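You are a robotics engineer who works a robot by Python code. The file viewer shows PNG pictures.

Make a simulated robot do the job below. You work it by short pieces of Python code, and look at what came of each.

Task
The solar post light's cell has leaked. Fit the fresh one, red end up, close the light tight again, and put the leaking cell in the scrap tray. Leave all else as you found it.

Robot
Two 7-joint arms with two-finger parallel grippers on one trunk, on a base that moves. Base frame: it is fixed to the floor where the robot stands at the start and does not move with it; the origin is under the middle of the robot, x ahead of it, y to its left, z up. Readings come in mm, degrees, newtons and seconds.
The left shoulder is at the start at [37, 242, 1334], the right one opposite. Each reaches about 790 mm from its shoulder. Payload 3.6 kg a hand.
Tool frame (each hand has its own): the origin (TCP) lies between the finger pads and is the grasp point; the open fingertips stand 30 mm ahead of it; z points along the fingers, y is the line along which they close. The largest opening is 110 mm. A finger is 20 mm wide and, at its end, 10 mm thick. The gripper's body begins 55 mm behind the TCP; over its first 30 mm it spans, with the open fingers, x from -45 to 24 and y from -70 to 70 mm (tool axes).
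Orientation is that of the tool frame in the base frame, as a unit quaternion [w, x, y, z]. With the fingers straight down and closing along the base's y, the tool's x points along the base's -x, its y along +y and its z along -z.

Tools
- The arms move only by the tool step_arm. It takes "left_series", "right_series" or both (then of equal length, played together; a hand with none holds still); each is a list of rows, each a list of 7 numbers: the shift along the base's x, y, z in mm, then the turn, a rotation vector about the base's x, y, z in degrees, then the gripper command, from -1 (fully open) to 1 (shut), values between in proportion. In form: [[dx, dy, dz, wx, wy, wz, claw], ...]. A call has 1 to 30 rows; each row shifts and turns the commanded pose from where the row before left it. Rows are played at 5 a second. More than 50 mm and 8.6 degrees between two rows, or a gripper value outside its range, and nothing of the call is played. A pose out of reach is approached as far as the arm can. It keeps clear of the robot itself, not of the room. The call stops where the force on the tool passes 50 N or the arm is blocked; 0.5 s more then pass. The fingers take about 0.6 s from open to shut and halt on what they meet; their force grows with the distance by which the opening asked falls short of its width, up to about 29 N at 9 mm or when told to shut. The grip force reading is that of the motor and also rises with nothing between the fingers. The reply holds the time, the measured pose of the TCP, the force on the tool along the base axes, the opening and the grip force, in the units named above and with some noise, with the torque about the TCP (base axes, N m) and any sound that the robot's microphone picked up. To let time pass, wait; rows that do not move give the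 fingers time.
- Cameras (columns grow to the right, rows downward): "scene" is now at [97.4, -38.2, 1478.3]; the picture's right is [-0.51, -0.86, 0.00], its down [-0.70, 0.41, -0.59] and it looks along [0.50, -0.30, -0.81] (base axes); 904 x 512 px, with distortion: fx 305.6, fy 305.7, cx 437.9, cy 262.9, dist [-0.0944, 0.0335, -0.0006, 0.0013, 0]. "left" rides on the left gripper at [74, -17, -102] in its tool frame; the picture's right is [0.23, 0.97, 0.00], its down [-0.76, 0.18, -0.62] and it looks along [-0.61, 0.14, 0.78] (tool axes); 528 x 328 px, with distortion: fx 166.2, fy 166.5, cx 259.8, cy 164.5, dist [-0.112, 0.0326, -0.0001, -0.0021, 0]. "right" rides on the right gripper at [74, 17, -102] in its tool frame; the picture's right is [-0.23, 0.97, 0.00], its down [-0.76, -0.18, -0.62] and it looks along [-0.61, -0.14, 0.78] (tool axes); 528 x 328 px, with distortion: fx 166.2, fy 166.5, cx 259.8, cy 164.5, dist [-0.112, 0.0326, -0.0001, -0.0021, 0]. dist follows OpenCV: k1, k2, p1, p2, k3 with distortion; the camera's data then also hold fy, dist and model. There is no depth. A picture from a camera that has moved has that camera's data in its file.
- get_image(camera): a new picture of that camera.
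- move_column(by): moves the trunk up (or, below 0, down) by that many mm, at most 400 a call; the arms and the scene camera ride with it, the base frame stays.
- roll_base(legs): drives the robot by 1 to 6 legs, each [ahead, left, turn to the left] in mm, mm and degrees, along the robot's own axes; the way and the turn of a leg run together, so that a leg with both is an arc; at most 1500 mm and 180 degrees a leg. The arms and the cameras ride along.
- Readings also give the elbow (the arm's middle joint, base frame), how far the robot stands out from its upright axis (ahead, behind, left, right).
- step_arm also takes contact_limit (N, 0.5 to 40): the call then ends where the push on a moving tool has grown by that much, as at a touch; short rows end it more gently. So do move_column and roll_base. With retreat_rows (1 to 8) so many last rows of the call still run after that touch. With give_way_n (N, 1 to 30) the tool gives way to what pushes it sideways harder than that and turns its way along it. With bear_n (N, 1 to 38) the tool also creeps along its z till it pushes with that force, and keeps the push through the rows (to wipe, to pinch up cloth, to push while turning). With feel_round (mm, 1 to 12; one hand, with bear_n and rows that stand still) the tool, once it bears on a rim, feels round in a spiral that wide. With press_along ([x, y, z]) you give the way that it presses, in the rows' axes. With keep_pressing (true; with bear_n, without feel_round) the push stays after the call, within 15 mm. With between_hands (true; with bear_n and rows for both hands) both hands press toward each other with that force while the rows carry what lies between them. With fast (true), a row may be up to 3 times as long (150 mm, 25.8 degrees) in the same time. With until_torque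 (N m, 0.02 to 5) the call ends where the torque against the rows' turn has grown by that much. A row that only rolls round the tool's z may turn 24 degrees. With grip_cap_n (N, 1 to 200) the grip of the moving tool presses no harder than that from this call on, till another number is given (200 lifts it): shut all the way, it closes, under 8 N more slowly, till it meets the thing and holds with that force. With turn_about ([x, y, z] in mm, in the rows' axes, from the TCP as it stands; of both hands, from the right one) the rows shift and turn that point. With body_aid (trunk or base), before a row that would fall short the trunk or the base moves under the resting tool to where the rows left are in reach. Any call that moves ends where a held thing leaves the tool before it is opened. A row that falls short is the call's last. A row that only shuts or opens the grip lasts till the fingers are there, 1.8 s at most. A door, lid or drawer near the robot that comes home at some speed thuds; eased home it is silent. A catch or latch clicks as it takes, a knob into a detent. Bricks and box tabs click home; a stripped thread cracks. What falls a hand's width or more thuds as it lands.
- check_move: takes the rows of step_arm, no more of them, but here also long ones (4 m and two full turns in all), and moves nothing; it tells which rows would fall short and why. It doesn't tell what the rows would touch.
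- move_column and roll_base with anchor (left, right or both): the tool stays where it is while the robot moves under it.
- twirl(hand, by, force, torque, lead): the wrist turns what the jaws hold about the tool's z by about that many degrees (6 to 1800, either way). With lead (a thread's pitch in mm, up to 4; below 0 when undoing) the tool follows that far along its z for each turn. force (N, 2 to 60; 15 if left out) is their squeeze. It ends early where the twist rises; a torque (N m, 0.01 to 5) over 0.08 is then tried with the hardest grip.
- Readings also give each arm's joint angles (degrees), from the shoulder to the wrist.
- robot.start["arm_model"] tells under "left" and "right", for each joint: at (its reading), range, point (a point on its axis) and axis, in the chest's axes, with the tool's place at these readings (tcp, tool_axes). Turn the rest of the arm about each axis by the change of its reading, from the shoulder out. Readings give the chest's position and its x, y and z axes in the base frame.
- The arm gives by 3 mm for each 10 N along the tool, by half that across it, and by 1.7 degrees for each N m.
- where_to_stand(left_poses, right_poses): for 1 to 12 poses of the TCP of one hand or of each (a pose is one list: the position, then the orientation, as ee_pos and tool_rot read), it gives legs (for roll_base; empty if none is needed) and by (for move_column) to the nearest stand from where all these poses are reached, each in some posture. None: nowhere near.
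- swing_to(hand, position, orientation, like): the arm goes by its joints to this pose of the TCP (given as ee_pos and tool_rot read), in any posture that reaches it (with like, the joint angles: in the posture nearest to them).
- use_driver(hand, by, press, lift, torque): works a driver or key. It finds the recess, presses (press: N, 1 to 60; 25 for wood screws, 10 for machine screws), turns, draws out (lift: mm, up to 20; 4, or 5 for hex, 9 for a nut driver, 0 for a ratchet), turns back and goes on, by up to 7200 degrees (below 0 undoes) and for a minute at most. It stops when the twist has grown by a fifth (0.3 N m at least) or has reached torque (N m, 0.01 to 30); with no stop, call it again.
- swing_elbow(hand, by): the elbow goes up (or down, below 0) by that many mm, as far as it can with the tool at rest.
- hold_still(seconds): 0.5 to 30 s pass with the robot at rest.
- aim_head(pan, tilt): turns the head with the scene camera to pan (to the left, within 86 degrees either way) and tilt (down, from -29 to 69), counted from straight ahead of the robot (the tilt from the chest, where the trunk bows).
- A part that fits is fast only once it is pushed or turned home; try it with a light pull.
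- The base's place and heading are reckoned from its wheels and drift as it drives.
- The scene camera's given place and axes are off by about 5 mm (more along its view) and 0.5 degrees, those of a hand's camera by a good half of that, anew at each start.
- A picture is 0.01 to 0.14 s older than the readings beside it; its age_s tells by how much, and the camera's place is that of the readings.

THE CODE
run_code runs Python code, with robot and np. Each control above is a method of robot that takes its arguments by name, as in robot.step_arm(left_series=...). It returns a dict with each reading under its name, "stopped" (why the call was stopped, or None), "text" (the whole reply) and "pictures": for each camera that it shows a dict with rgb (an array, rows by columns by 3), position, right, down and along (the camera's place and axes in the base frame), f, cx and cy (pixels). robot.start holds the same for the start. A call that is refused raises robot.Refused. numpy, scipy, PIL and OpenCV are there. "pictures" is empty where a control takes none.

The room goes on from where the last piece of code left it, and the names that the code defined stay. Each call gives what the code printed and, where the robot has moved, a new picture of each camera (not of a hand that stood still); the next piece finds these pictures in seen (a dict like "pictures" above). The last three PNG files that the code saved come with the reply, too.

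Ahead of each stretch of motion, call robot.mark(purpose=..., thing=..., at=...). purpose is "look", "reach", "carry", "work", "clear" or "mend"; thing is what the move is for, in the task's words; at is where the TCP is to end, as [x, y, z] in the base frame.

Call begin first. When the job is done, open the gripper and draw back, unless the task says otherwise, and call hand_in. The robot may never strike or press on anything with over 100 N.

Request:
begin()

```text
The code runs in /workdir/runs/start0.
time_s: 0.0
left_ee_pos: [518.9, 234.6, 1009.4]
left_tool_rot: [-0.001, 0.0, 1.0, 0.0]
left_ft_force: [-0.7, 0.5, -0.1]
left_wrist_torque: [0.01, -0.02, 0.01]
left_width: 109.9
left_grasp_force: 0.0
left_joint angles: [51.5, 28.0, -45.2, 79.1, 94.9, -126.6, 77.3]
left_elbow: [266.3, 368.4, 1162.7]
right_ee_pos: [391.1, -226.2, 1054.3]
right_tool_rot: [0.001, -0.001, 1.0, 0.0]
right_ft_force: [-0.8, -0.3, -0.1]
right_wrist_torque: [0.03, -0.01, 0.02]
right_width: 110.1
right_grasp_force: 0.1
right_joint angles: [72.7, 52.4, -82.9, 116.6, -138.4, 106.0, -149.8]
right_elbow: [239.6, -470.7, 1264.1]
trunk travel left (down, up): [-449.0, 315.0]
robot x, y, heading: [0.8, 1.4, -0.1]
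stands out: [571.0, 270.0, 449.0, 537.0]
chest position: [17.2, 0.2, 1334.6]
chest axes: [[0.9989, 0.0, -0.0479], [0.0, 1.0, 0.0], [0.0479, 0.0, 0.9989]]
head pan, tilt: [-30.6, 54.1]
at 0 s; pictures: scene, right, left
```

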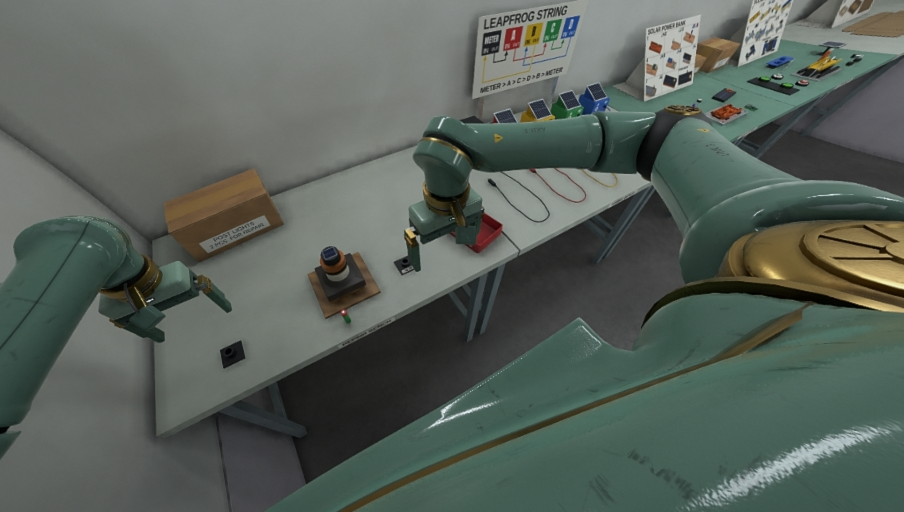

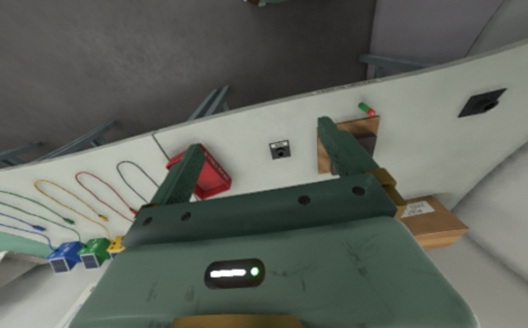

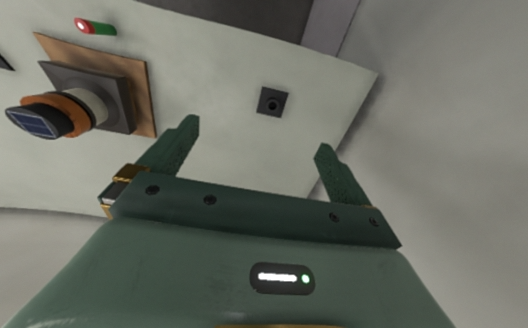

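```python
import cv2, numpy as np
from PIL import Image
st=robot.start
print(st.keys())
for k,p in st['pictures'].items():
    print(k,{a:(b if a!='rgb' else b.shape) for a,b in p.items()})
print(st['arm_model'])
def crop(p,box,s,name):
    im=Image.fromarray(p['rgb'] if isinstance(p,dict) else p).crop(box)
    im=im.resize((int(im.width*s),int(im.height*s)),Image.BICUBIC); im.save(name)
P=st['pictures']
crop(P['scene'],(280,210,440,360),6,'a.png')
crop(P['left'],(0,0,180,170),6,'b.png')
crop(P['right'],(150,80,400,220),5,'c.png')
```

```text
dict_keys(['stopped', 'text', 'time_s', 'left_ee_pos', 'left_tool_rot', 'left_ft_force', 'left_wrist_torque', 'left_width', 'left_grasp_force', 'left_joint angles', 'left_elbow', 'right_ee_pos', 'right_tool_rot', 'right_ft_force', 'right_wrist_torque', 'right_width', 'right_grasp_force', 'right_joint angles', 'right_elbow', 'trunk travel left (down, up)', 'robot x, y, heading', 'stands out', 'chest position', 'chest axes', 'head pan, tilt', 'pictures', 'arm_model'])
scene {'position': array([  97.4,  -38.2, 1478.3]), 'right': array([-5.086e-01, -8.610e-01,  2.000e-04]), 'down': array([-0.698 ,  0.4122, -0.5855]), 'along': array([ 0.5041, -0.298 , -0.8106]), 'f': 305.6, 'cx': 437.9, 'cy': 262.9, 'fy': 305.7, 'dist': array([-0.0944,  0.0335, -0.0006,  0.0013,  0.    ]), 'model': 'radial', 'age_s': 0.021, 'rgb': (512, 904, 3)}
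right {'position': array([ 319.5, -207.6, 1157.6]), 'right': array([ 2.261e-01,  9.741e-01, -1.000e-04]), 'down': array([ 0.7625, -0.177 ,  0.6223]), 'along': array([ 0.6063, -0.1408, -0.7828]), 'f': 166.2, 'cx': 259.8, 'cy': 164.5, 'fy': 166.5, 'dist': array([-1.12e-01,  3.26e-02, -1.00e-04, -2.10e-03,  0.00e+00]), 'model': 'radial', 'age_s': 0.015, 'rgb': (328, 528, 3)}
left {'position': array([ 444.8,  220. , 1112.9]), 'right': array([-2.270e-01,  9.739e-01,  1.000e-04]), 'down': array([0.7628, 0.1777, 0.6218]), 'along': array([ 0.6055,  0.1412, -0.7833]), 'f': 166.2, 'cx': 259.8, 'cy': 164.5, 'fy': 166.5, 'dist': array([-1.12e-01,  3.26e-02, -1.00e-04, -2.10e-03,  0.00e+00]), 'model': 'radial', 'age_s': 0.026, 'rgb': (328, 528, 3)}
{'left': {'at': [51.54, 28.02, -45.16, 79.11, 94.89, -126.55, 77.3], 'range': [[-66.0, 170.0], [-23.0, 147.0], [-147.0, 147.0], [2.0, 144.0], [-164.0, 164.0], [-164.0, 164.0], [-172.0, 172.0]], 'point': [[19.4, 173.7, 0.2], [19.4, 241.8, 0.2], [84.1, 285.7, -51.1], [255.5, 370.0, -160.9], [346.8, 338.5, -156.8], [506.8, 235.4, -110.7], [509.5, 235.4, -165.6]], 'axis': [[0.0, -1.0, 0.0], [0.6215, 0.0, 0.7834], [-0.6916, -0.4697, 0.5487], [-0.1813, -0.6225, -0.7613], [-0.8172, 0.526, -0.2355], [-0.8674, -0.1909, 0.4596], [-0.0474, 0.0001, 0.9989]], 'slides': [False, False, False, False, False, False, False], 'tcp': [515.9, 235.4, -300.5], 'tool_axes': [[-0.9989, -0.0007, -0.0474], [-0.0007, 1.0, -0.0002], [0.0474, -0.0001, -0.9989]]}, 'right': {'at': [72.68, 52.36, -82.89, 116.61, -138.43, 106.03, -149.78], 'range': [[-66.0, 170.0], [-23.0, 147.0], [-147.0, 147.0], [2.0, 144.0], [-164.0, 164.0], [-164.0, 164.0], [-172.0, 172.0]], 'point': [[19.4, -173.6, 0.2], [19.4, -241.7, 0.2], [74.0, -315.8, -16.7], [224.3, -471.1, -59.8], [290.5, -401.2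, -68.0], [377.2, -225.6, -72.3], [379.8, -225.6, -127.2]], 'axis': [[0.0, -1.0, 0.0], [-0.2974, 0.0, -0.9548], [0.5831, -0.7918, -0.1816], [0.2014, -0.0756, 0.9766], [0.4424, 0.8965, -0.0219], [-0.4114, 0.7482, -0.5206], [0.0481, 0.0, -0.9988]], 'slides': [False, False, False, False, False, False, False], 'tcp': [386.3, -225.6, -262.1], 'tool_axes': [[-0.9988, 0.0, -0.0481], [0.0, 1.0, -0.0001], [0.0481, 0.0, -0.9988]]}}
at 0 s; pictures: a.png, b.png, c.png
```

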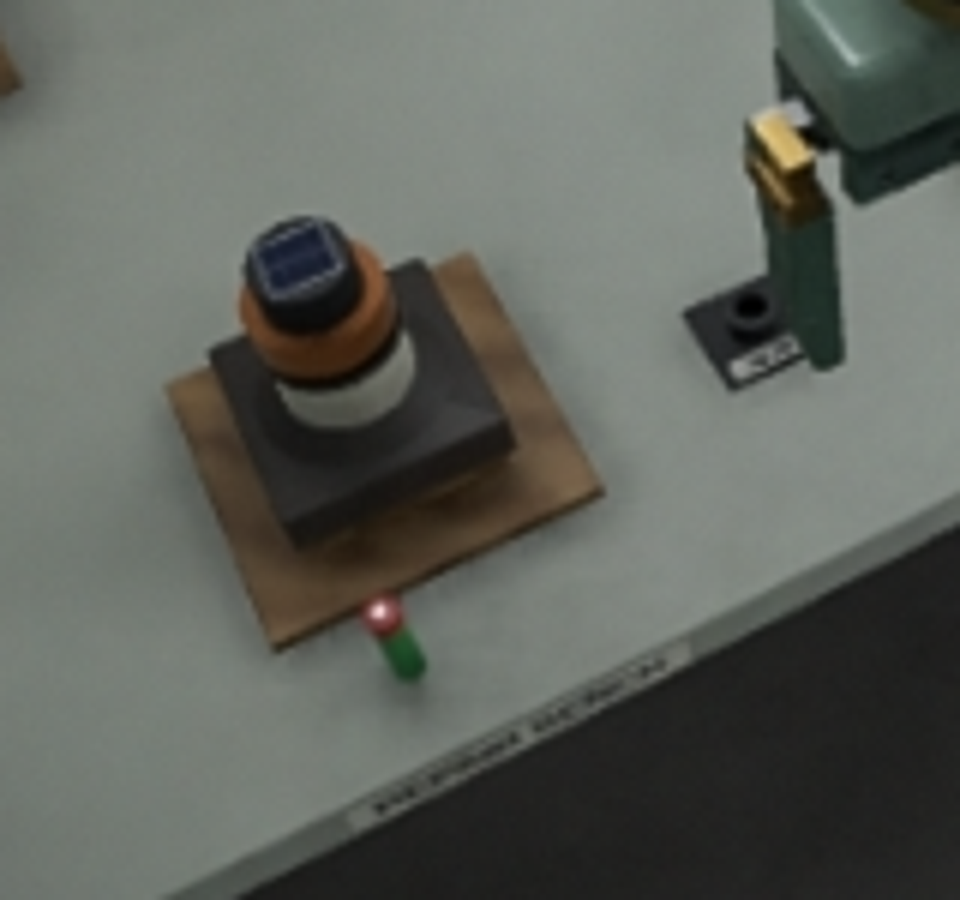

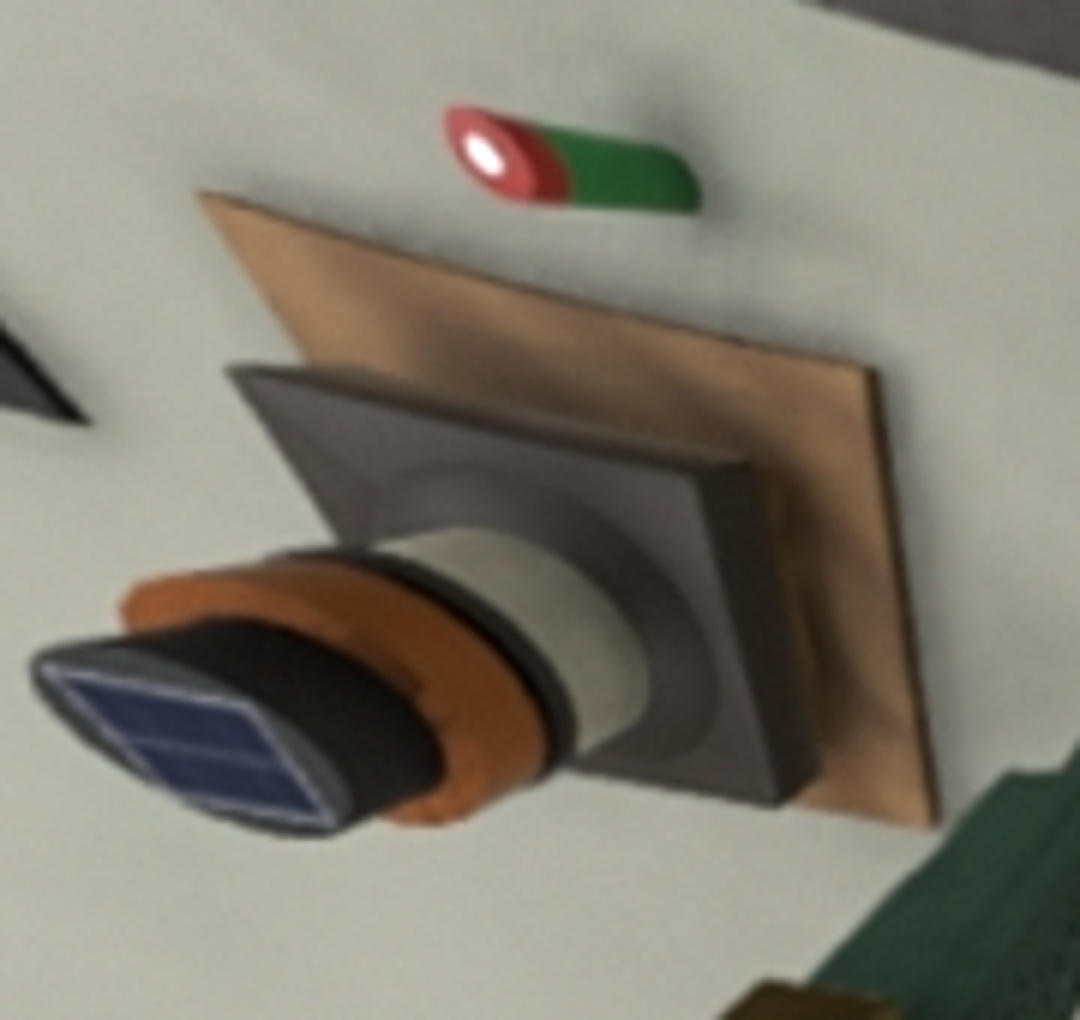

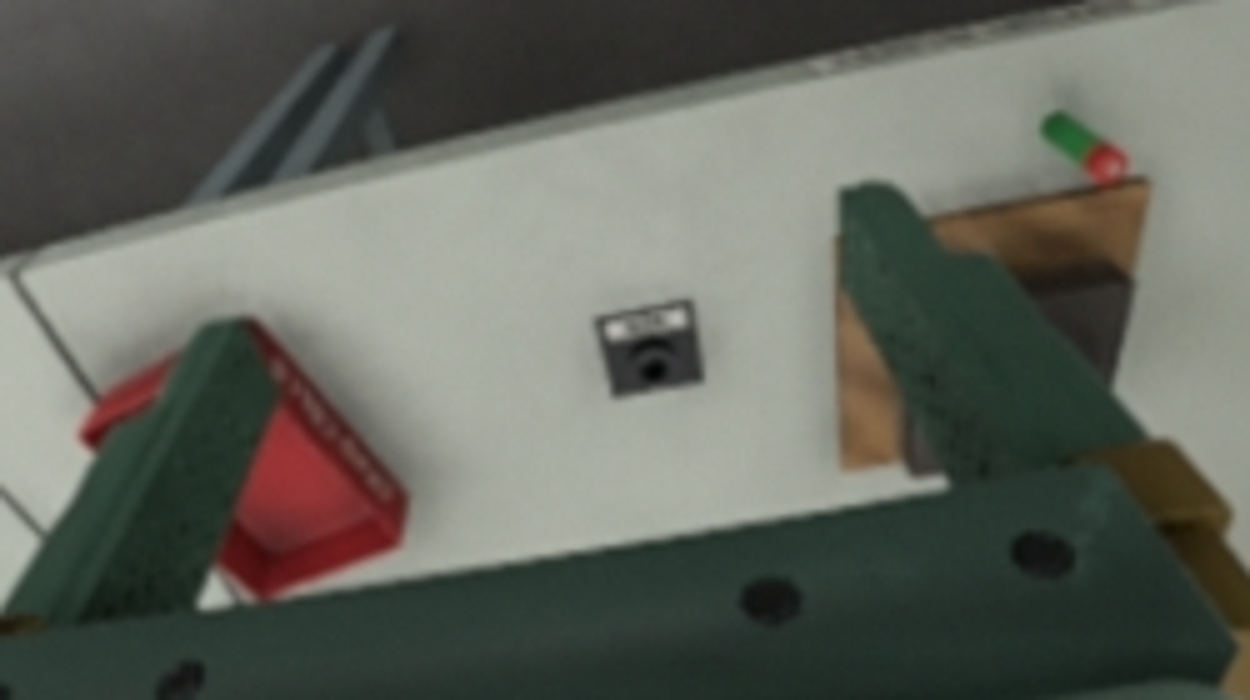

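```python
from scipy.spatial.transform import Rotation as R
def K(p): return np.array([[p['f'],0,p['cx']],[0,p['fy'],p['cy']],[0,0,1.]])
def ray(p,u,v):
    n=cv2.undistortPointsIter(np.array([[[u,v]]],float),K(p),np.array(p['dist'],float),None,None,(3,100,1e-9))[0,0]
    d=n[0]*np.array(p['right'])+n[1]*np.array(p['down'])+np.array(p['along'])
    return np.array(p['position'],float),d/np.linalg.norm(d)
def proj(p,X):
    X=np.atleast_2d(np.array(X,float))-np.array(p['position'])
    C=np.stack([X@np.array(p['right']),X@np.array(p['down']),X@np.array(p['along'])],1)
    return cv2.projectPoints(C,np.zeros(3),np.zeros(3),K(p),np.array(p['dist'],float))[0][:,0]
def tri(*obs):
    A=np.zeros((3,3));b=np.zeros(3);rs=[]
    for p,u,v in obs:
        o,d=ray(p,u,v);M=np.eye(3)-np.outer(d,d);A+=M;b+=M@o;rs.append((o,M))
    X=np.linalg.solve(A,b)
    return X.round(1),[round(float(np.linalg.norm(M@(X-o))),1) for o,M in rs]
def onz(p,u,v,z):
    o,d=ray(p,u,v);return (o+d*(z-o[2])/d[2]).round(1)
S=lambda x,y:(P['scene'],280+(x+.5)/6-.5,210+(y+.5)/6-.5)
L=lambda x,y:(P['left'],(x+.5)/6-.5,(y+.5)/6-.5)
Rr=lambda x,y:(P['right'],150+(x+.5)/5-.5,80+(y+.5)/5-.5)
print('cell top',tri(S(381,611),L(484,153),Rr(1108,166)))
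print('cell bot',tri(S(409,666),L(672,180),Rr(1055,125)))
print('board NL',tri(S(275,645),L(868,368),Rr(1146,183)))
print('board NR',tri(S(604,487),L(198,191)))
print('board FL',tri(S(166,386),L(937,826)))
print('board FR',tri(S(470,252),Rr(842,470)))
print('panel',tri(S(298,258),L(190,745)))
print('plate NL',tri(S(286,522),L(697,475),Rr(1133,285)))
print('plate NR',tri(S(512,428),L(229,371)))
print('stand R hole',tri(S(751,303),Rr(654,371)))
print('stand L',tri((P['scene'],230,352),(P['left'],272,104)))
crop(P['scene'],(200,320,270,390),10,'a.png')
crop(P['left'],(240,70,310,130),12,'b.png')
crop(P['scene'],(150,150,300,280),6,'c.png')
```

```text
cell top (array([482. , -11.9, 844.6]), [1.8, 2.4, 1.6])
cell bot (array([482. , -10.5, 796.3]), [1.6, 2.5, 1.5])
board NL (array([515.9,  34.5, 801.2]), [1.4, 3.3, 2.0])
board NR (array([ 514. , -113.2,  804.7]), [1.5, 1.5])
board FL (array([663.5,  36.7, 803.1]), [1.4, 1.4])
board FR (array([ 671.9, -112.8,  796. ]), [0.0, 0.0])
panel (array([587.3, -39.4, 932.1]), [1.0, 1.0])
plate NL (array([541.3,   8.9, 842.9]), [0.6, 3.3, 2.7])
plate NR (array([539. , -88.6, 842.4]), [1.3, 1.3])
stand R hole (array([ 567.1, -211.1,  809.7]), [0.1, 0.1])
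stand L (array([538.3, 263.2, 808.8]), [1.9, 1.9])
at 0 s; pictures: a.png, b.png, c.png
```

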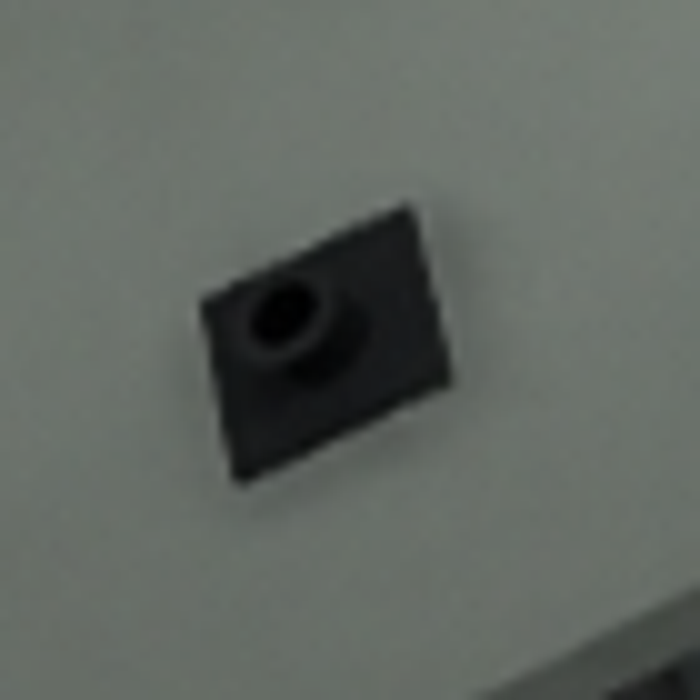

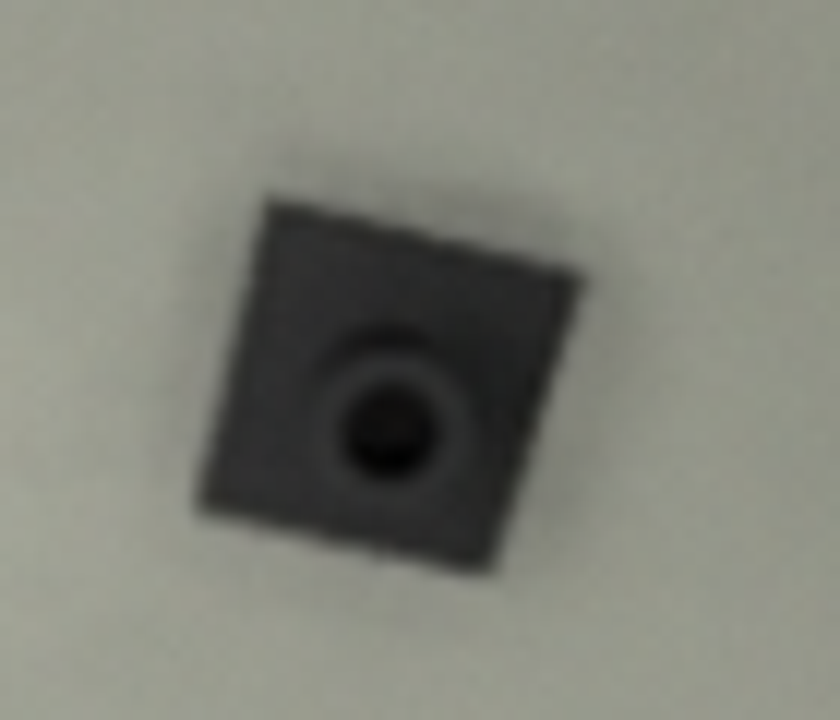

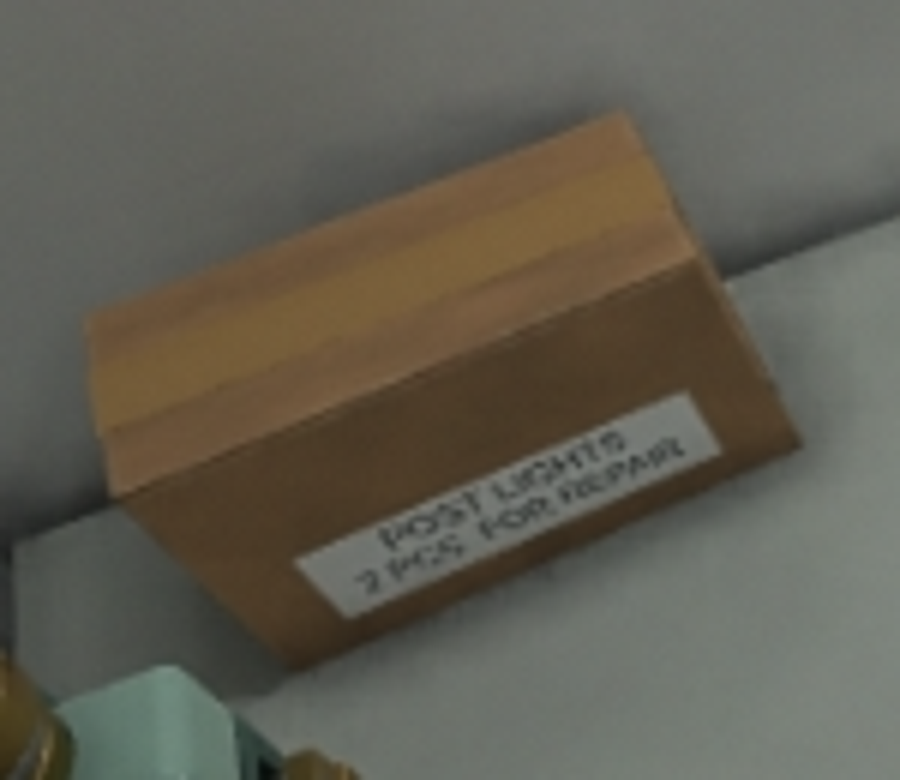

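```python
def avg(cam,n=6):
    ps=[robot.get_image(camera=cam)['pictures'][cam] for _ in range(n)]
    p=dict(ps[-1]); p['rgb']=np.mean([q['rgb'].astype(float) for q in ps],0).round().astype(np.uint8)
    for k in('position','right','down','along'): p[k]=np.mean([q[k] for q in ps],0)
    return p
A0={c:avg(c) for c in('scene','left','right')}
def circ(c,r,z,n=72):
    t=np.linspace(0,2*np.pi,n+1);return np.stack([c[0]+r*np.cos(t),c[1]+r*np.sin(t),z+0*t],1)
def over(p,box,s,name,curves=(),g=1.0):
    a=(255*(p['rgb']/255.)**g).astype(np.uint8)
    im=Image.fromarray(a).crop(box); im=np.array(im.resize((int(im.width*s),int(im.height*s)),Image.BICUBIC))
    cols=[(255,255,0),(0,255,255),(255,0,255),(0,255,0),(255,80,80),(255,255,255)]
    for i,c in enumerate(curves):
        q=(proj(p,c)-box[:2]+.5)*s-.5
        if len(q)==1: cv2.drawMarker(im,tuple(int(x) for x in q[0]),cols[i%6],cv2.MARKER_CROSS,14,1)
        else: cv2.polylines(im,[(q*16).astype(np.int32)],False,cols[i%6],1,cv2.LINE_AA,4)
    Image.fromarray(im).save(name)
over(A0['scene'],(300,235,390,335),10,'a.png',g=.6)
over(A0['left'],(0,50,150,150),8,'b.png',g=.6)
c=(588,-39.5)
cs=[circ(c,22,932),circ(c,22,908),circ(c,32,908),circ(c,32,892)]
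over(A0['left'],(0,50,150,150),8,'c.png',cs,g=.6)
```

```text
at 0 s; pictures: a.png, b.png, c.png
```

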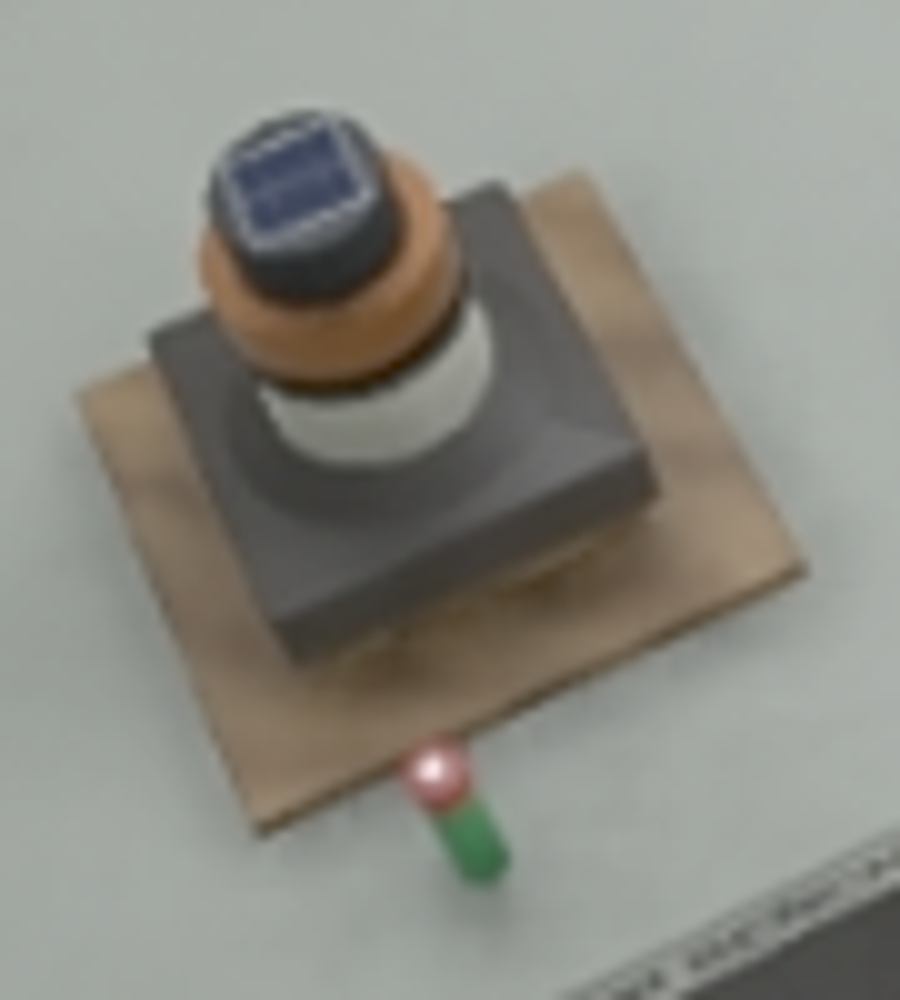

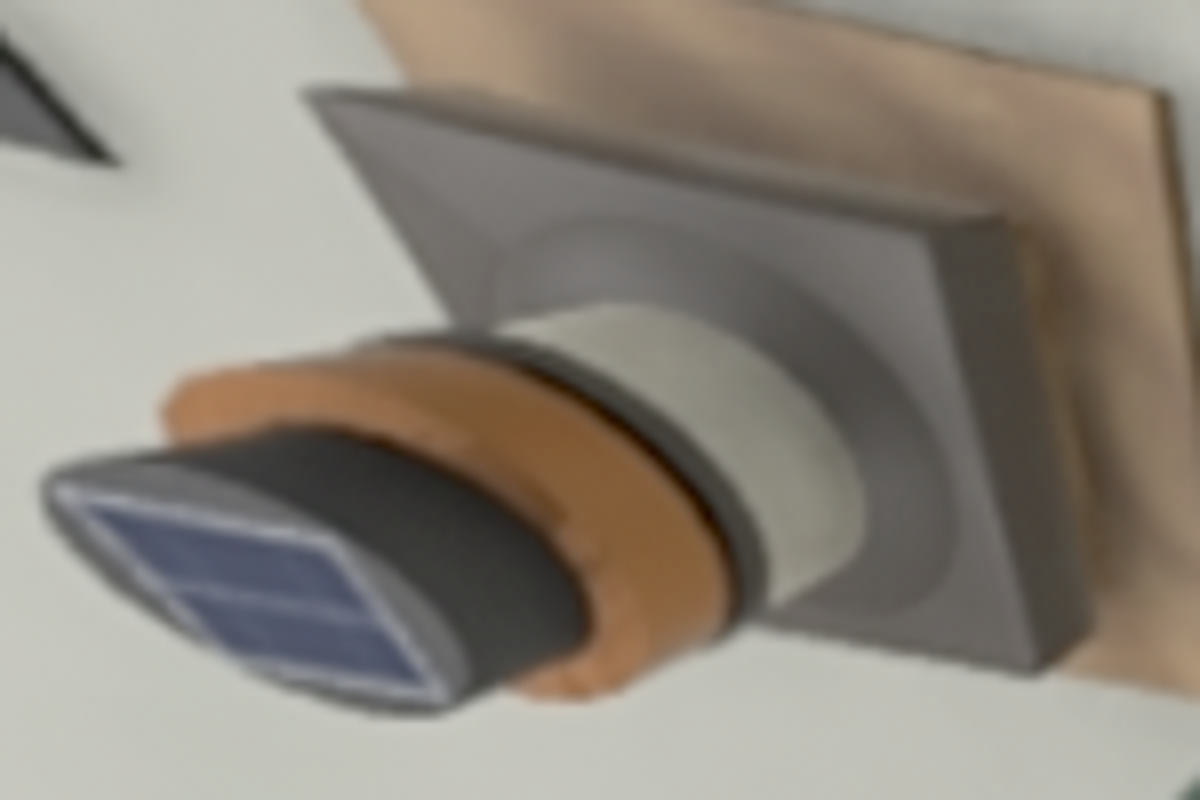

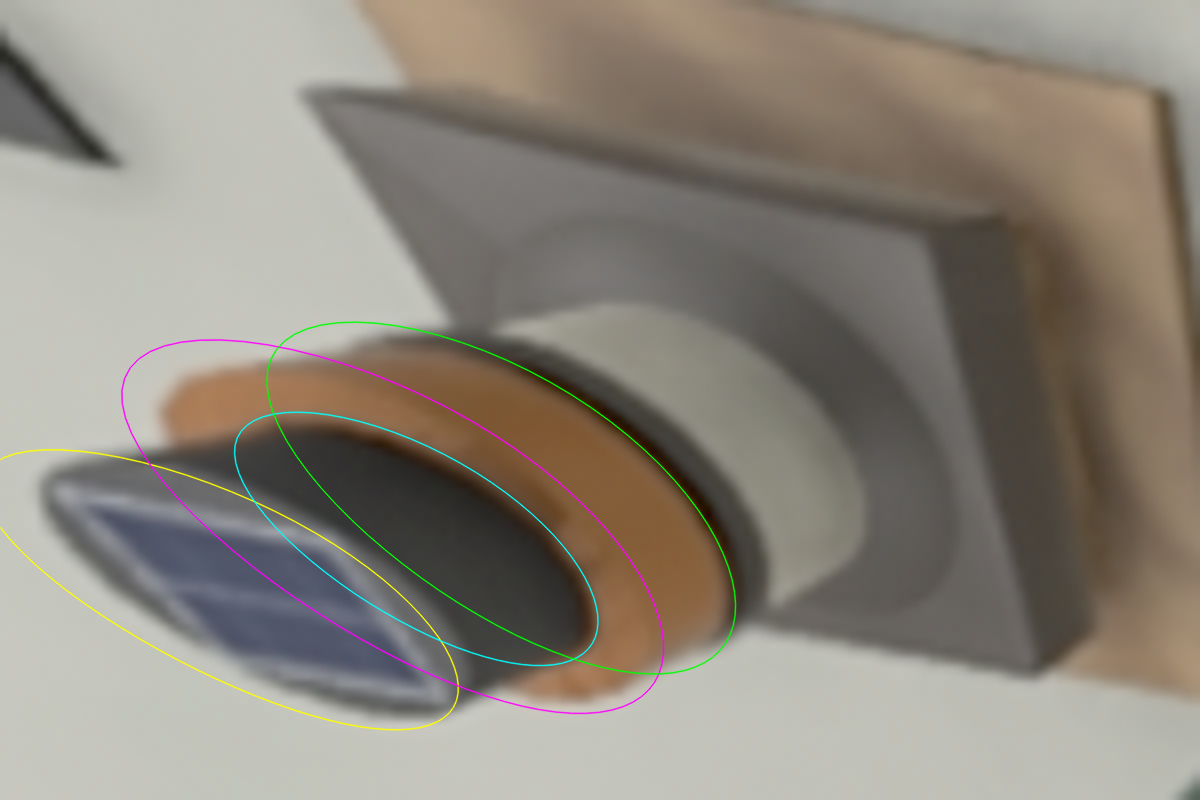

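```python
s=A0['scene']
for uv in [(160,432),(340,343),(520,251)]: print('edge',onz(s,*uv,795))
print('tray',[onz(s,*uv,825) for uv in [(479,247),(503,226),(484,212)]])
print('trayR',[onz(*Rr(*uv),825) for uv in [(82,435),(262,596),(403,542)]])
over(s,(450,195,530,275),10,'a.png',g=.7)
D=[0,0,1,0]
print(robot.where_to_stand(left_poses=[[588,-39,905]+D,[588,-39,1000]+D,[560,170,1000]+D],right_poses=[[588,-39,890]+D,[588,-39,990]+D,[482,-11,835]+D,[540,-440,850]+D]))
print(robot.check_move(left_series=[[69,-274,0,0,0,0,-1],[0,0,-100,0,0,0,-1]])['text'])
print(robot.check_move(right_series=[[197,187,-60,0,0,0,-1],[0,0,-100,0,0,0,-1]])['text'])
```

```text
edge [443.1 427.6 795. ]
edge [439.4  27.3 795. ]
edge [ 439.2 -512.5  795. ]
tray [array([ 492.7, -402.9,  825. ]), array([ 521.3, -508.4,  825. ]), array([ 595.9, -494. ,  825. ])]
trayR [array([ 527.6, -512.5,  825. ]), array([ 669.3, -473.7,  825. ]), array([ 642.3, -370.5,  825. ])]
{'stopped': None, 'text': 'legs: [[150.0, 0.0, 0.0]]\nby: -200.0', 'legs': [[150.0, 0.0, 0.0]], 'by': -200.0, 'pictures': {}}
left hand would fall short: row 1, 2 (row 1: the arm is stretched; short by 48.0 mm and 0.0 degrees; the last pose is in reach with the trunk moved by -250.0 mm; with body_aid the robot looks for a place from which the rows are in reach)
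right hand would fall short: row 1, 2 (row 1: joint 7 at its end (1 is at the shoulder); short by 9.0 mm and 0.0 degrees; the last pose is in reach with the trunk moved by -200.0 mm; with body_aid the robot looks for a place from which the rows are in reach)
at 0 s; pictures: scene, a.png
```

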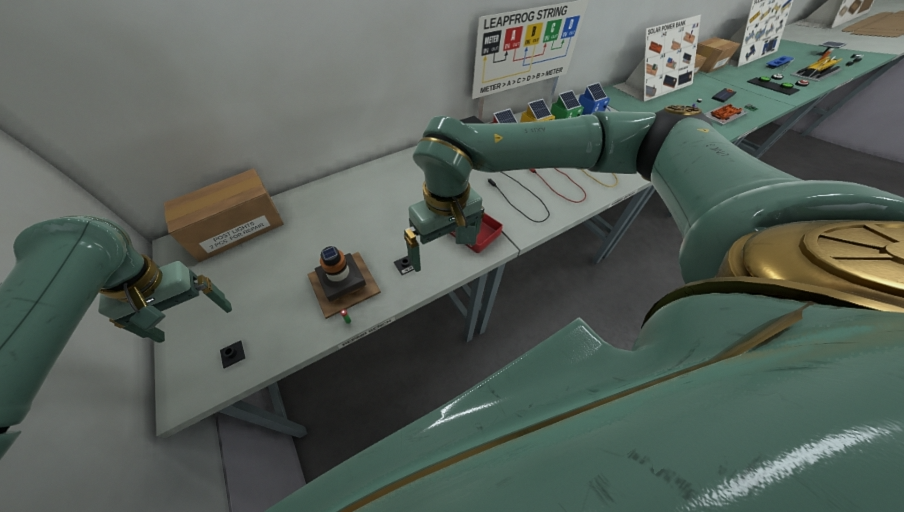

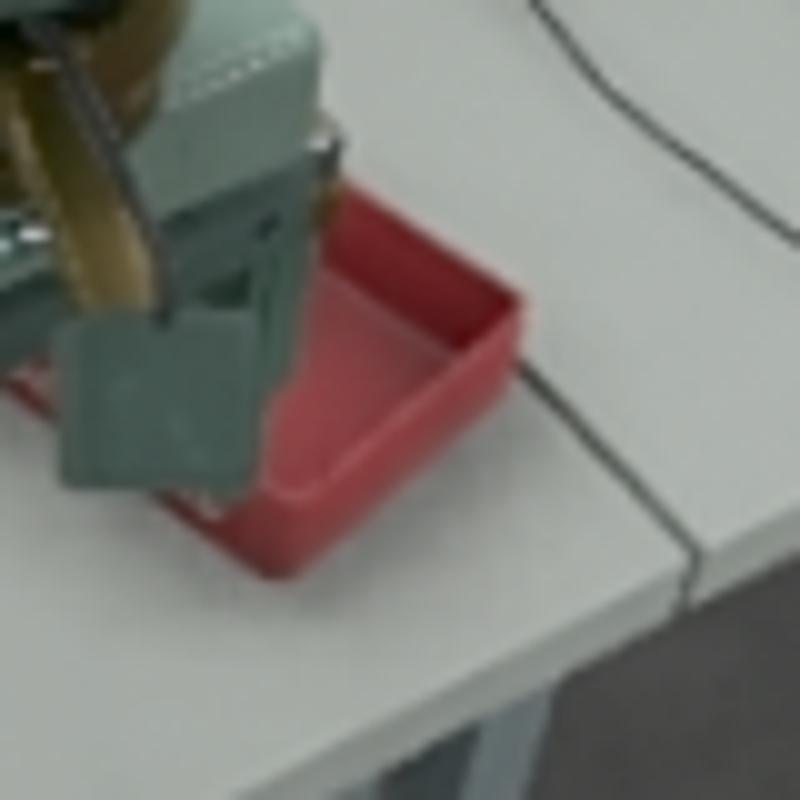

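```python
print('tray NR',tri((s,501.7,224.5),Rr(82,435)))
def Rd(yaw): return R.from_euler('z',yaw,degrees=True)*R.from_quat([0,1,0,0])
def q_of(r): x,y,z,w=r.as_quat(); return [float(w),float(x),float(y),float(z)]
def r_of(q): return R.from_quat([q[1],q[2],q[3],q[0]])
AM=st['arm_model']
def fk(h,q,cp,ca):
    m=AM[h];Rm=np.eye(3);t=np.zeros(3);pts=[]
    for i in range(7):
        a=np.array(m['axis'][i]);a=a/np.linalg.norm(a);p=np.array(m['point'][i]);pts.append(Rm@p+t)
        Ri=R.from_rotvec(a*np.radians(q[i]-m['at'][i])).as_matrix()
        t=Rm@(p-Ri@p)+t;Rm=Rm@Ri
    C=np.array(ca).T
    return C@(Rm@np.array(m['tcp'])+t)+cp, C@Rm@np.array(m['tool_axes']).T,[C@p+cp for p in pts]
from scipy.optimize import least_squares
def ik(h,pos,rot,q0,cp,ca):
    rg=np.array(AM[h]['range'])
    def f(q):
        p,M,_=fk(h,q,cp,ca)
        return np.r_[p-pos,np.degrees((R.from_matrix(M)*rot.inv()).as_rotvec())*5,0.02*(q-q0)]
    r=least_squares(f,np.clip(q0,rg[:,0]+.1,rg[:,1]-.1),bounds=(rg[:,0],rg[:,1]))
    return r.x,np.linalg.norm(r.fun[:6]),fk(h,r.x,cp,ca)[2][3]
ca=st['chest axes']
for dx,dz in[(150,0),(130,-120),(150,-200)]:
    cp=np.array(st['chest position'])+[dx,0,dz];print(dx,dz)
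    for h,T in[('left',[([588,-39,1000],-30),([588,-39,915],-30),([588,-39,915],60)]),('right',[([588,-39,990],45),([588,-39,890],45),([572,-435,850],0),([482,-11,840],45)])]:
        q=np.array(st[h+'_joint angles'])
        for p_,y in T:
            q,e,el=ik(h,np.array(p_),Rd(y),q,cp,ca);print(' ',h,p_,y,q.round(),round(e,1),el.round())
print(robot.where_to_stand(left_poses=[[588,-39,905]+q_of(Rd(-30)),[588,-39,1000]+q_of(Rd(-30))],right_poses=[[588,-39,890]+q_of(Rd(45)),[588,-39,990]+q_of(Rd(45)),[482,-11,835]+q_of(Rd(45)),[570,-435,850]+D])['text'])
```

```text
tray NR (array([ 515.7, -495.3,  843.8]), [0.1, 0.1])
150 0
  left [588, -39, 1000] -30 [  53.   -3.  -61.   75.   89. -129.   78.] 0.0 [ 434.  202. 1146.]
  left [588, -39, 915] -30 [  49.   -4.  -65.   64.   75. -109.   63.] 0.0 [ 418.  194. 1128.]
  left [588, -39, 915] 60 [  41.   -9.  -50.   64.   63. -117.  148.] 0.0 [ 389.  171. 1105.]
  right [588, -39, 990] 45 [  87.   14. -111.   87. -117.   79. -172.] 0.0 [ 494. -288. 1294.]
  right [588, -39, 890] 45 [  77.    8. -118.   73. -116.   68. -172.] 0.0 [ 484. -259. 1237.]
  right [572, -435, 850] 0 [  78.   51. -130.   71.  -93.   45. -172.] 0.2 [ 389. -469. 1262.]
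  right [482, -11, 840] 45 [  75.    1. -130.   85. -124.   58. -144.] 0.0 [ 479. -227. 1223.]
130 -120
  left [588, -39, 1000] -30 [  71.   -1.  -64.   77.  115. -139.   91.] 0.0 [ 461.  210. 1113.]
  left [588, -39, 915] -30 [  62.   -2.  -65.   73.   97. -127.   79.] 0.0 [ 440.  206. 1065.]
  left [588, -39, 915] 60 [  66.   -0.  -71.   73.  100. -121.  168.] 0.0 [ 449.  214. 1080.]
  right [588, -39, 990] 45 [ 113.   10. -123.   92.  -90.   71. -172.] 12.9 [ 464. -273. 1306.]
  right [588, -39, 890] 45 [ 102.    5. -130.   84.  -90.   62. -172.] 1.3 [ 478. -249. 1247.]
  right [572, -435, 850] 0 [ 106.   54. -146.   86.  -90.   54. -172.] 2.5 [ 362. -485. 1234.]
  right [482, -11, 840] 45 [  97.    2. -131.  100. -108.   58. -143.] 0.0 [ 480. -230. 1219.]
150 -200
  left [588, -39, 1000] -30 [  86.    2.  -71.   81.  132. -138.   99.] 0.0 [ 498.  224. 1107.]
  left [588, -39, 915] -30 [  74.    2.  -71.   82.  117. -133.   93.] 0.0 [ 485.  224. 1041.]
  left [588, -39, 915] 60 [  89.    4.  -91.   82.  121. -107.  172.] 0.0 [ 499.  236. 1115.]
  right [588, -39, 990] 45 [ 120.   14. -116.   99.  -90.   81. -172.] 19.0 [ 466. -293. 1265.]
  right [588, -39, 890] 45 [ 109.   12. -121.   94.  -95.   73. -172.] 0.0 [ 489. -280. 1206.]
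  right [572, -435, 850] 0 [ 121.   63. -147.   98. -100.   68. -172.] 4.9 [ 334. -513. 1187.]
  right [482, -11, 840] 45 [ 105.    7. -122.  111. -107.   67. -143.] 0.0 [ 495. -254. 1186.]
legs: [[150.0, 0.0, 0.0]]
by: -200.0
at 0 s; pictures: scene
```

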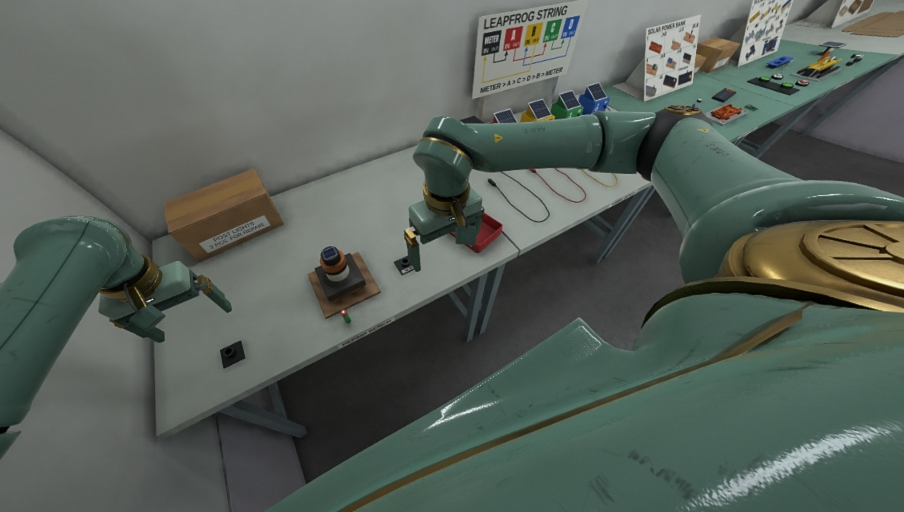

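```python
for dx,dz in[(150,0),(150,-200)]:
    cp=np.array(st['chest position'])+[dx,0,dz];print(dx,dz)
    for y in (0,-30):
        q=np.array(st['right_joint angles'])
        for p_ in ([588,-39,990],[588,-39,890],[572,-435,850],[482,-11,840]):
            q,e,el=ik('right',np.array(p_),Rd(y),q,cp,ca);print(' ',p_,y,q.round(),round(e,1),el.round())
for kw in [dict(left_poses=[[588,-39,905]+q_of(Rd(-30))]),dict(left_poses=[[588,-39,1000]+q_of(Rd(-30))]),dict(right_poses=[[588,-39,890]+D]),dict(right_poses=[[482,-11,835]+D]),dict(right_poses=[[570,-435,850]+D])]:
    print(kw,robot.where_to_stand(**kw)['text'])
```

```text
150 0
  [588, -39, 990] 0 [  69.   16.  -86.   87. -145.  104. -141.] 0.0 [ 469. -301. 1212.]
  [588, -39, 890] 0 [  59.   12.  -88.   73. -148.   91. -143.] 0.0 [ 446. -278. 1162.]
  [572, -435, 850] 0 [  77.   52. -127.   71.  -95.   46. -172.] 0.4 [ 386. -471. 1259.]
  [482, -11, 840] 0 [  69.    6. -121.   85. -133.   67. -105.] 0.0 [ 468. -248. 1196.]
  [588, -39, 990] -30 [  65.   16.  -81.   87. -151.  108. -115.] 0.0 [ 462. -299. 1197.]
  [588, -39, 890] -30 [  56.   12.  -82.   73. -154.   95. -116.] 0.0 [ 437. -276. 1149.]
  [572, -435, 850] -30 [  44.   55.  -71.   71. -130.   72. -153.] 0.0 [ 327. -480. 1188.]
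  [482, -11, 840] -30 [  46.   12.  -88.   85. -164.   94. -101.] 0.0 [ 399. -278. 1107.]
150 -200
  [588, -39, 990] 0 [  92.   18.  -81.   94. -132.  123. -146.] 0.0 [ 493. -309. 1136.]
  [588, -39, 890] 0 [  81.   18.  -84.   94. -138.  113. -142.] 0.0 [ 486. -310. 1073.]
  [572, -435, 850] 0 [ 121.   63. -147.   98. -100.   68. -172.] 4.9 [ 334. -513. 1187.]
  [482, -11, 840] 0 [ 102.    9. -119.  111. -111.   72. -100.] 0.0 [ 497. -264. 1170.]
  [588, -39, 990] -30 [  89.   17.  -77.   94. -138.  128. -119.] 0.0 [ 493. -306. 1122.]
  [588, -39, 890] -30 [  77.   18.  -80.   94. -144.  118. -115.] 0.0 [ 483. -308. 1058.]
  [572, -435, 850] -30 [  69.   72.  -78.   97. -128.   97. -154.] 0.0 [ 303. -529. 1090.]
  [482, -11, 840] -30 [  68.   16.  -85.  111. -153.  119.  -98.] 0.0 [ 468. -299. 1008.]
{'left_poses': [[588, -39, 905, 0.0, 0.25881904510252074, 0.9659258262890683, 0.0]]} legs: [[75.0, -75.0, 0.0]]
by: -200.0
{'left_poses': [[588, -39, 1000, 0.0, 0.25881904510252074, 0.9659258262890683, 0.0]]} legs: [[150.0, -75.0, 0.0]]
by: 0.0
{'right_poses': [[588, -39, 890, 0, 0, 1, 0]]} legs: [[75.0, 0.0, 0.0]]
by: -200.0
{'right_poses': [[482, -11, 835, 0, 0, 1, 0]]} legs: []
by: -200.0
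{'right_poses': [[570, -435, 850, 0, 0, 1, 0]]} legs: []
by: -300.0
at 0 s; pictures: scene
```

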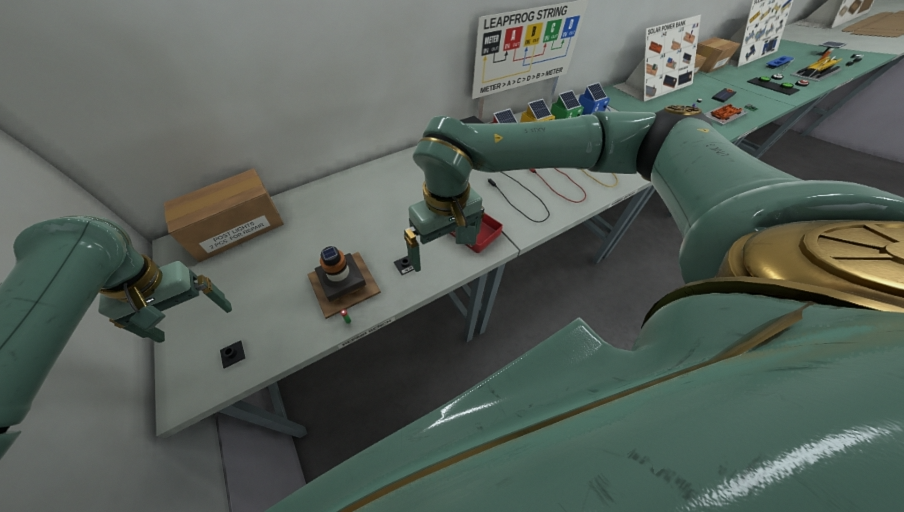

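```python
print('left foot',onz(s,303,434,0),'right feet',onz(s,470,340,0),onz(s,485,334,0))
print('box',onz(s,197,261,795),onz(s,283,224,795))
print(robot.where_to_stand(left_poses=[[588,-39,905]+q_of(Rd(-30)),[588,-70,1020]+q_of(Rd(-30))],right_poses=[[588,-39,890]+D,[588,-39,990]+D,[482,-11,835]+D,[570,-435,850]+D])['text'])
```

```text
left foot [520.8 399.7   0. ] right feet [ 518.2 -476.3    0. ] [ 505.5 -560.7    0. ]
box [886.  313.8 795. ] [897.5  51.6 795. ]
legs: [[150.0, 0.0, 0.0]]
by: -200.0
at 0 s; pictures: scene
```

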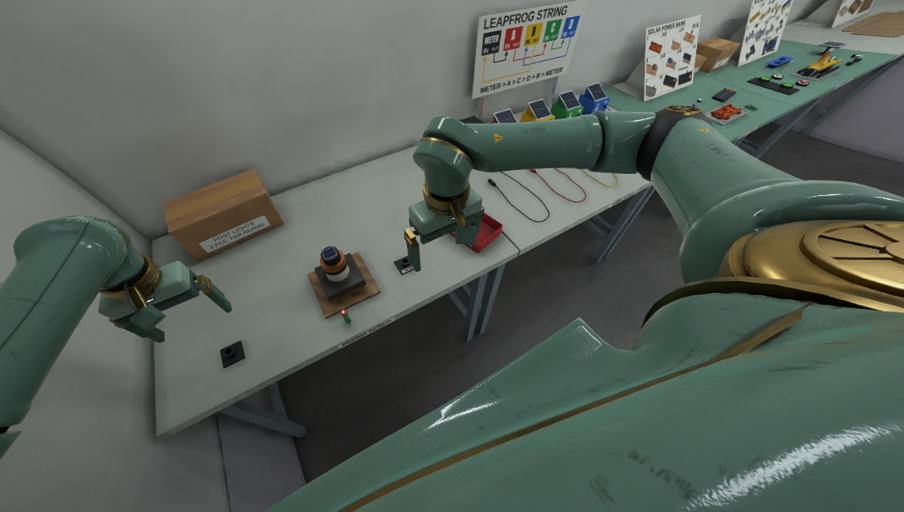

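```python
robot.mark(purpose='reach',thing='solar post light',at=[669,195,1009])
r=robot.roll_base(legs=[[150,-40,0]]);print(r['text'])
if not r['stopped']:
    r=robot.move_column(by=-160,anchor='both');print(r['text'])
    r=robot.aim_head(pan=-5,tilt=48);print(r['text'])
```

```text
time_s: 2.7
left_ee_pos: [667.2, 195.3, 1008.9]
left_tool_rot: [-0.001, -0.001, 1.0, 0.0]
left_ft_force: [0.4, 0.5, 0.0]
left_wrist_torque: [-0.01, 0.03, 0.01]
left_width: 109.9
left_grasp_force: 0.0
left_joint angles: [51.5, 28.0, -45.2, 79.1, 94.9, -126.5, 77.3]
left_elbow: [414.6, 329.2, 1161.5]
right_ee_pos: [542.6, -264.6, 1054.4]
right_tool_rot: [0.0, -0.002, 1.0, 0.0]
right_ft_force: [-0.4, -0.9, -0.7]
right_wrist_torque: [-0.03, 0.03, 0.02]
right_width: 110.1
right_grasp_force: 0.1
right_joint angles: [72.7, 52.3, -82.9, 116.5, -138.4, 106.0, -149.8]
right_elbow: [387.9, -512.6, 1264.0]
trunk travel left (down, up): [-449.0, 315.0]
robot x, y, heading: [148.5, -40.8, 0.1]
stands out: [572.0, 309.0, 448.0, 537.0]
chest position: [166.8, -40.8, 1336.3]
chest axes: [[0.9988, 0.0022, -0.0483], [-0.0022, 1.0, 0.0002], [0.0483, -0.0001, 0.9988]]
head pan, tilt: [-30.6, 54.1]
time_s: 5.7
left_ee_pos: [667.0, 197.0, 1010.0]
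left_tool_rot: [0.0, -0.001, 1.0, 0.0]
left_ft_force: [-0.7, 0.3, 0.2]
left_wrist_torque: [0.01, 0.01, 0.0]
left_width: 109.9
left_grasp_force: 0.0
left_joint angles: [79.8, 40.2, -57.3, 96.7, 134.0, -144.2, 107.0]
left_elbow: [471.0, 383.8, 1105.1]
right_ee_pos: [540.4, -264.7, 1054.8]
right_tool_rot: [0.001, -0.002, 1.0, 0.0]
right_ft_force: [0.6, 0.5, 0.0]
right_wrist_torque: [0.04, -0.01, 0.03]
right_width: 110.1
right_grasp_force: 0.0
right_joint angles: [98.0, 55.4, -73.6, 126.4, -127.5, 129.0, -154.4]
right_elbow: [424.9, -521.0, 1177.6]
trunk travel left (down, up): [-289.0, 475.0]
robot x, y, heading: [148.3, -40.8, 0.1]
stands out: [573.0, 309.0, 502.0, 550.0]
chest position: [206.6, -39.8, 1174.6]
chest axes: [[0.9874, 0.0022, -0.1581], [-0.0022, 1.0, 0.0], [0.1581, 0.0004, 0.9874]]
head pan, tilt: [-30.6, 54.1]
time_s: 7.0
left_ee_pos: [667.3, 196.1, 1010.4]
left_tool_rot: [-0.001, -0.001, 1.0, 0.0]
left_ft_force: [0.4, -0.1, -0.4]
left_wrist_torque: [0.01, 0.03, 0.04]
left_width: 109.9
left_grasp_force: 0.0
left_joint angles: [79.8, 40.1, -57.3, 96.6, 134.0, -144.2, 107.0]
left_elbow: [469.0, 385.7, 1103.0]
right_ee_pos: [541.6, -264.4, 1053.7]
right_tool_rot: [0.001, -0.002, 1.0, 0.0]
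right_ft_force: [0.0, -0.2, -0.4]
right_wrist_torque: [-0.04, -0.01, 0.0]
right_width: 110.1
right_grasp_force: 0.0
right_joint angles: [98.0, 55.4, -73.6, 126.4, -127.5, 129.0, -154.4]
right_elbow: [424.9, -521.0, 1177.6]
trunk travel left (down, up): [-289.0, 475.0]
robot x, y, heading: [148.4, -40.8, 0.1]
stands out: [574.0, 309.0, 502.0, 550.0]
chest position: [206.9, -39.9, 1174.5]
chest axes: [[0.9874, 0.0022, -0.1584], [-0.0022, 1.0, 0.0], [0.1584, 0.0003, 0.9874]]
head pan, tilt: [-5.1, 48.0]
at 7 s; pictures: scene, right, left
```

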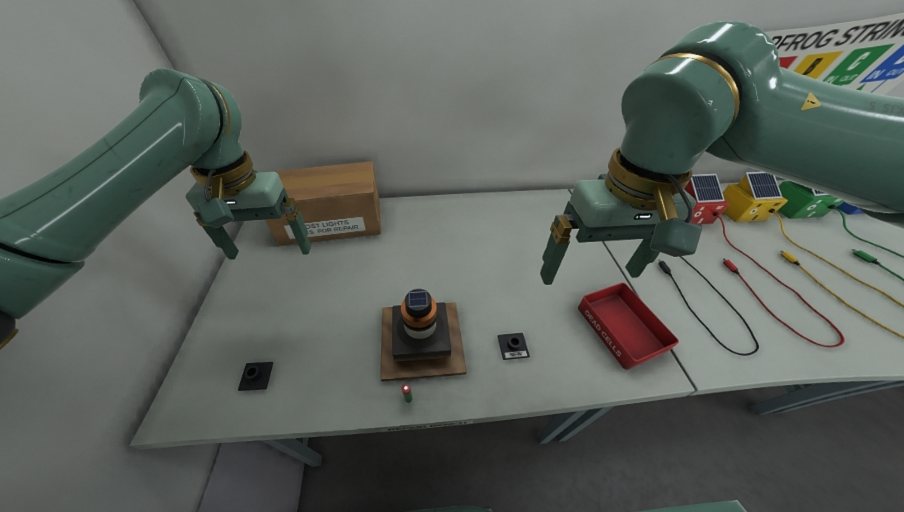

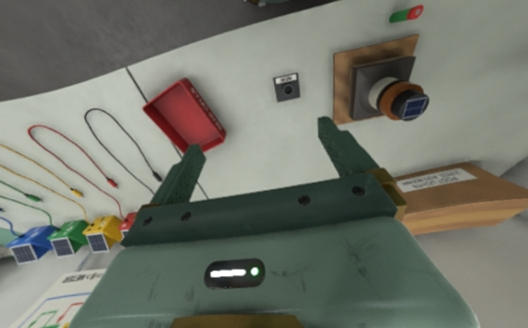

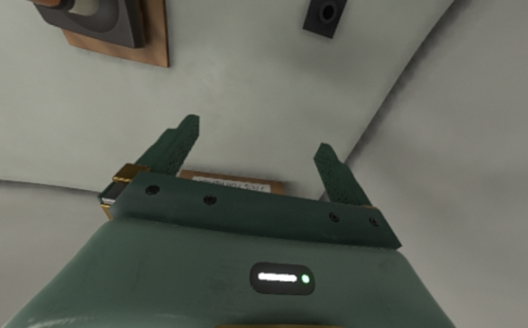

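```python
A1={c:avg(c) for c in('scene','right')}
over(A1['scene'],(370,275,480,410),8,'a.png',g=.6)
over(A1['right'],(325,0,445,135),8,'b.png',g=.6)
print(A1['scene']['position'],A1['right']['position'])
print(robot.get_image(camera='left').keys())
```

```text
[ 313.7  -47.2 1324.6] [ 466.7 -249.5 1157.1]
dict_keys(['stopped', 'text', 'taken', 'pictures'])
at 7 s; pictures: a.png, b.png
```

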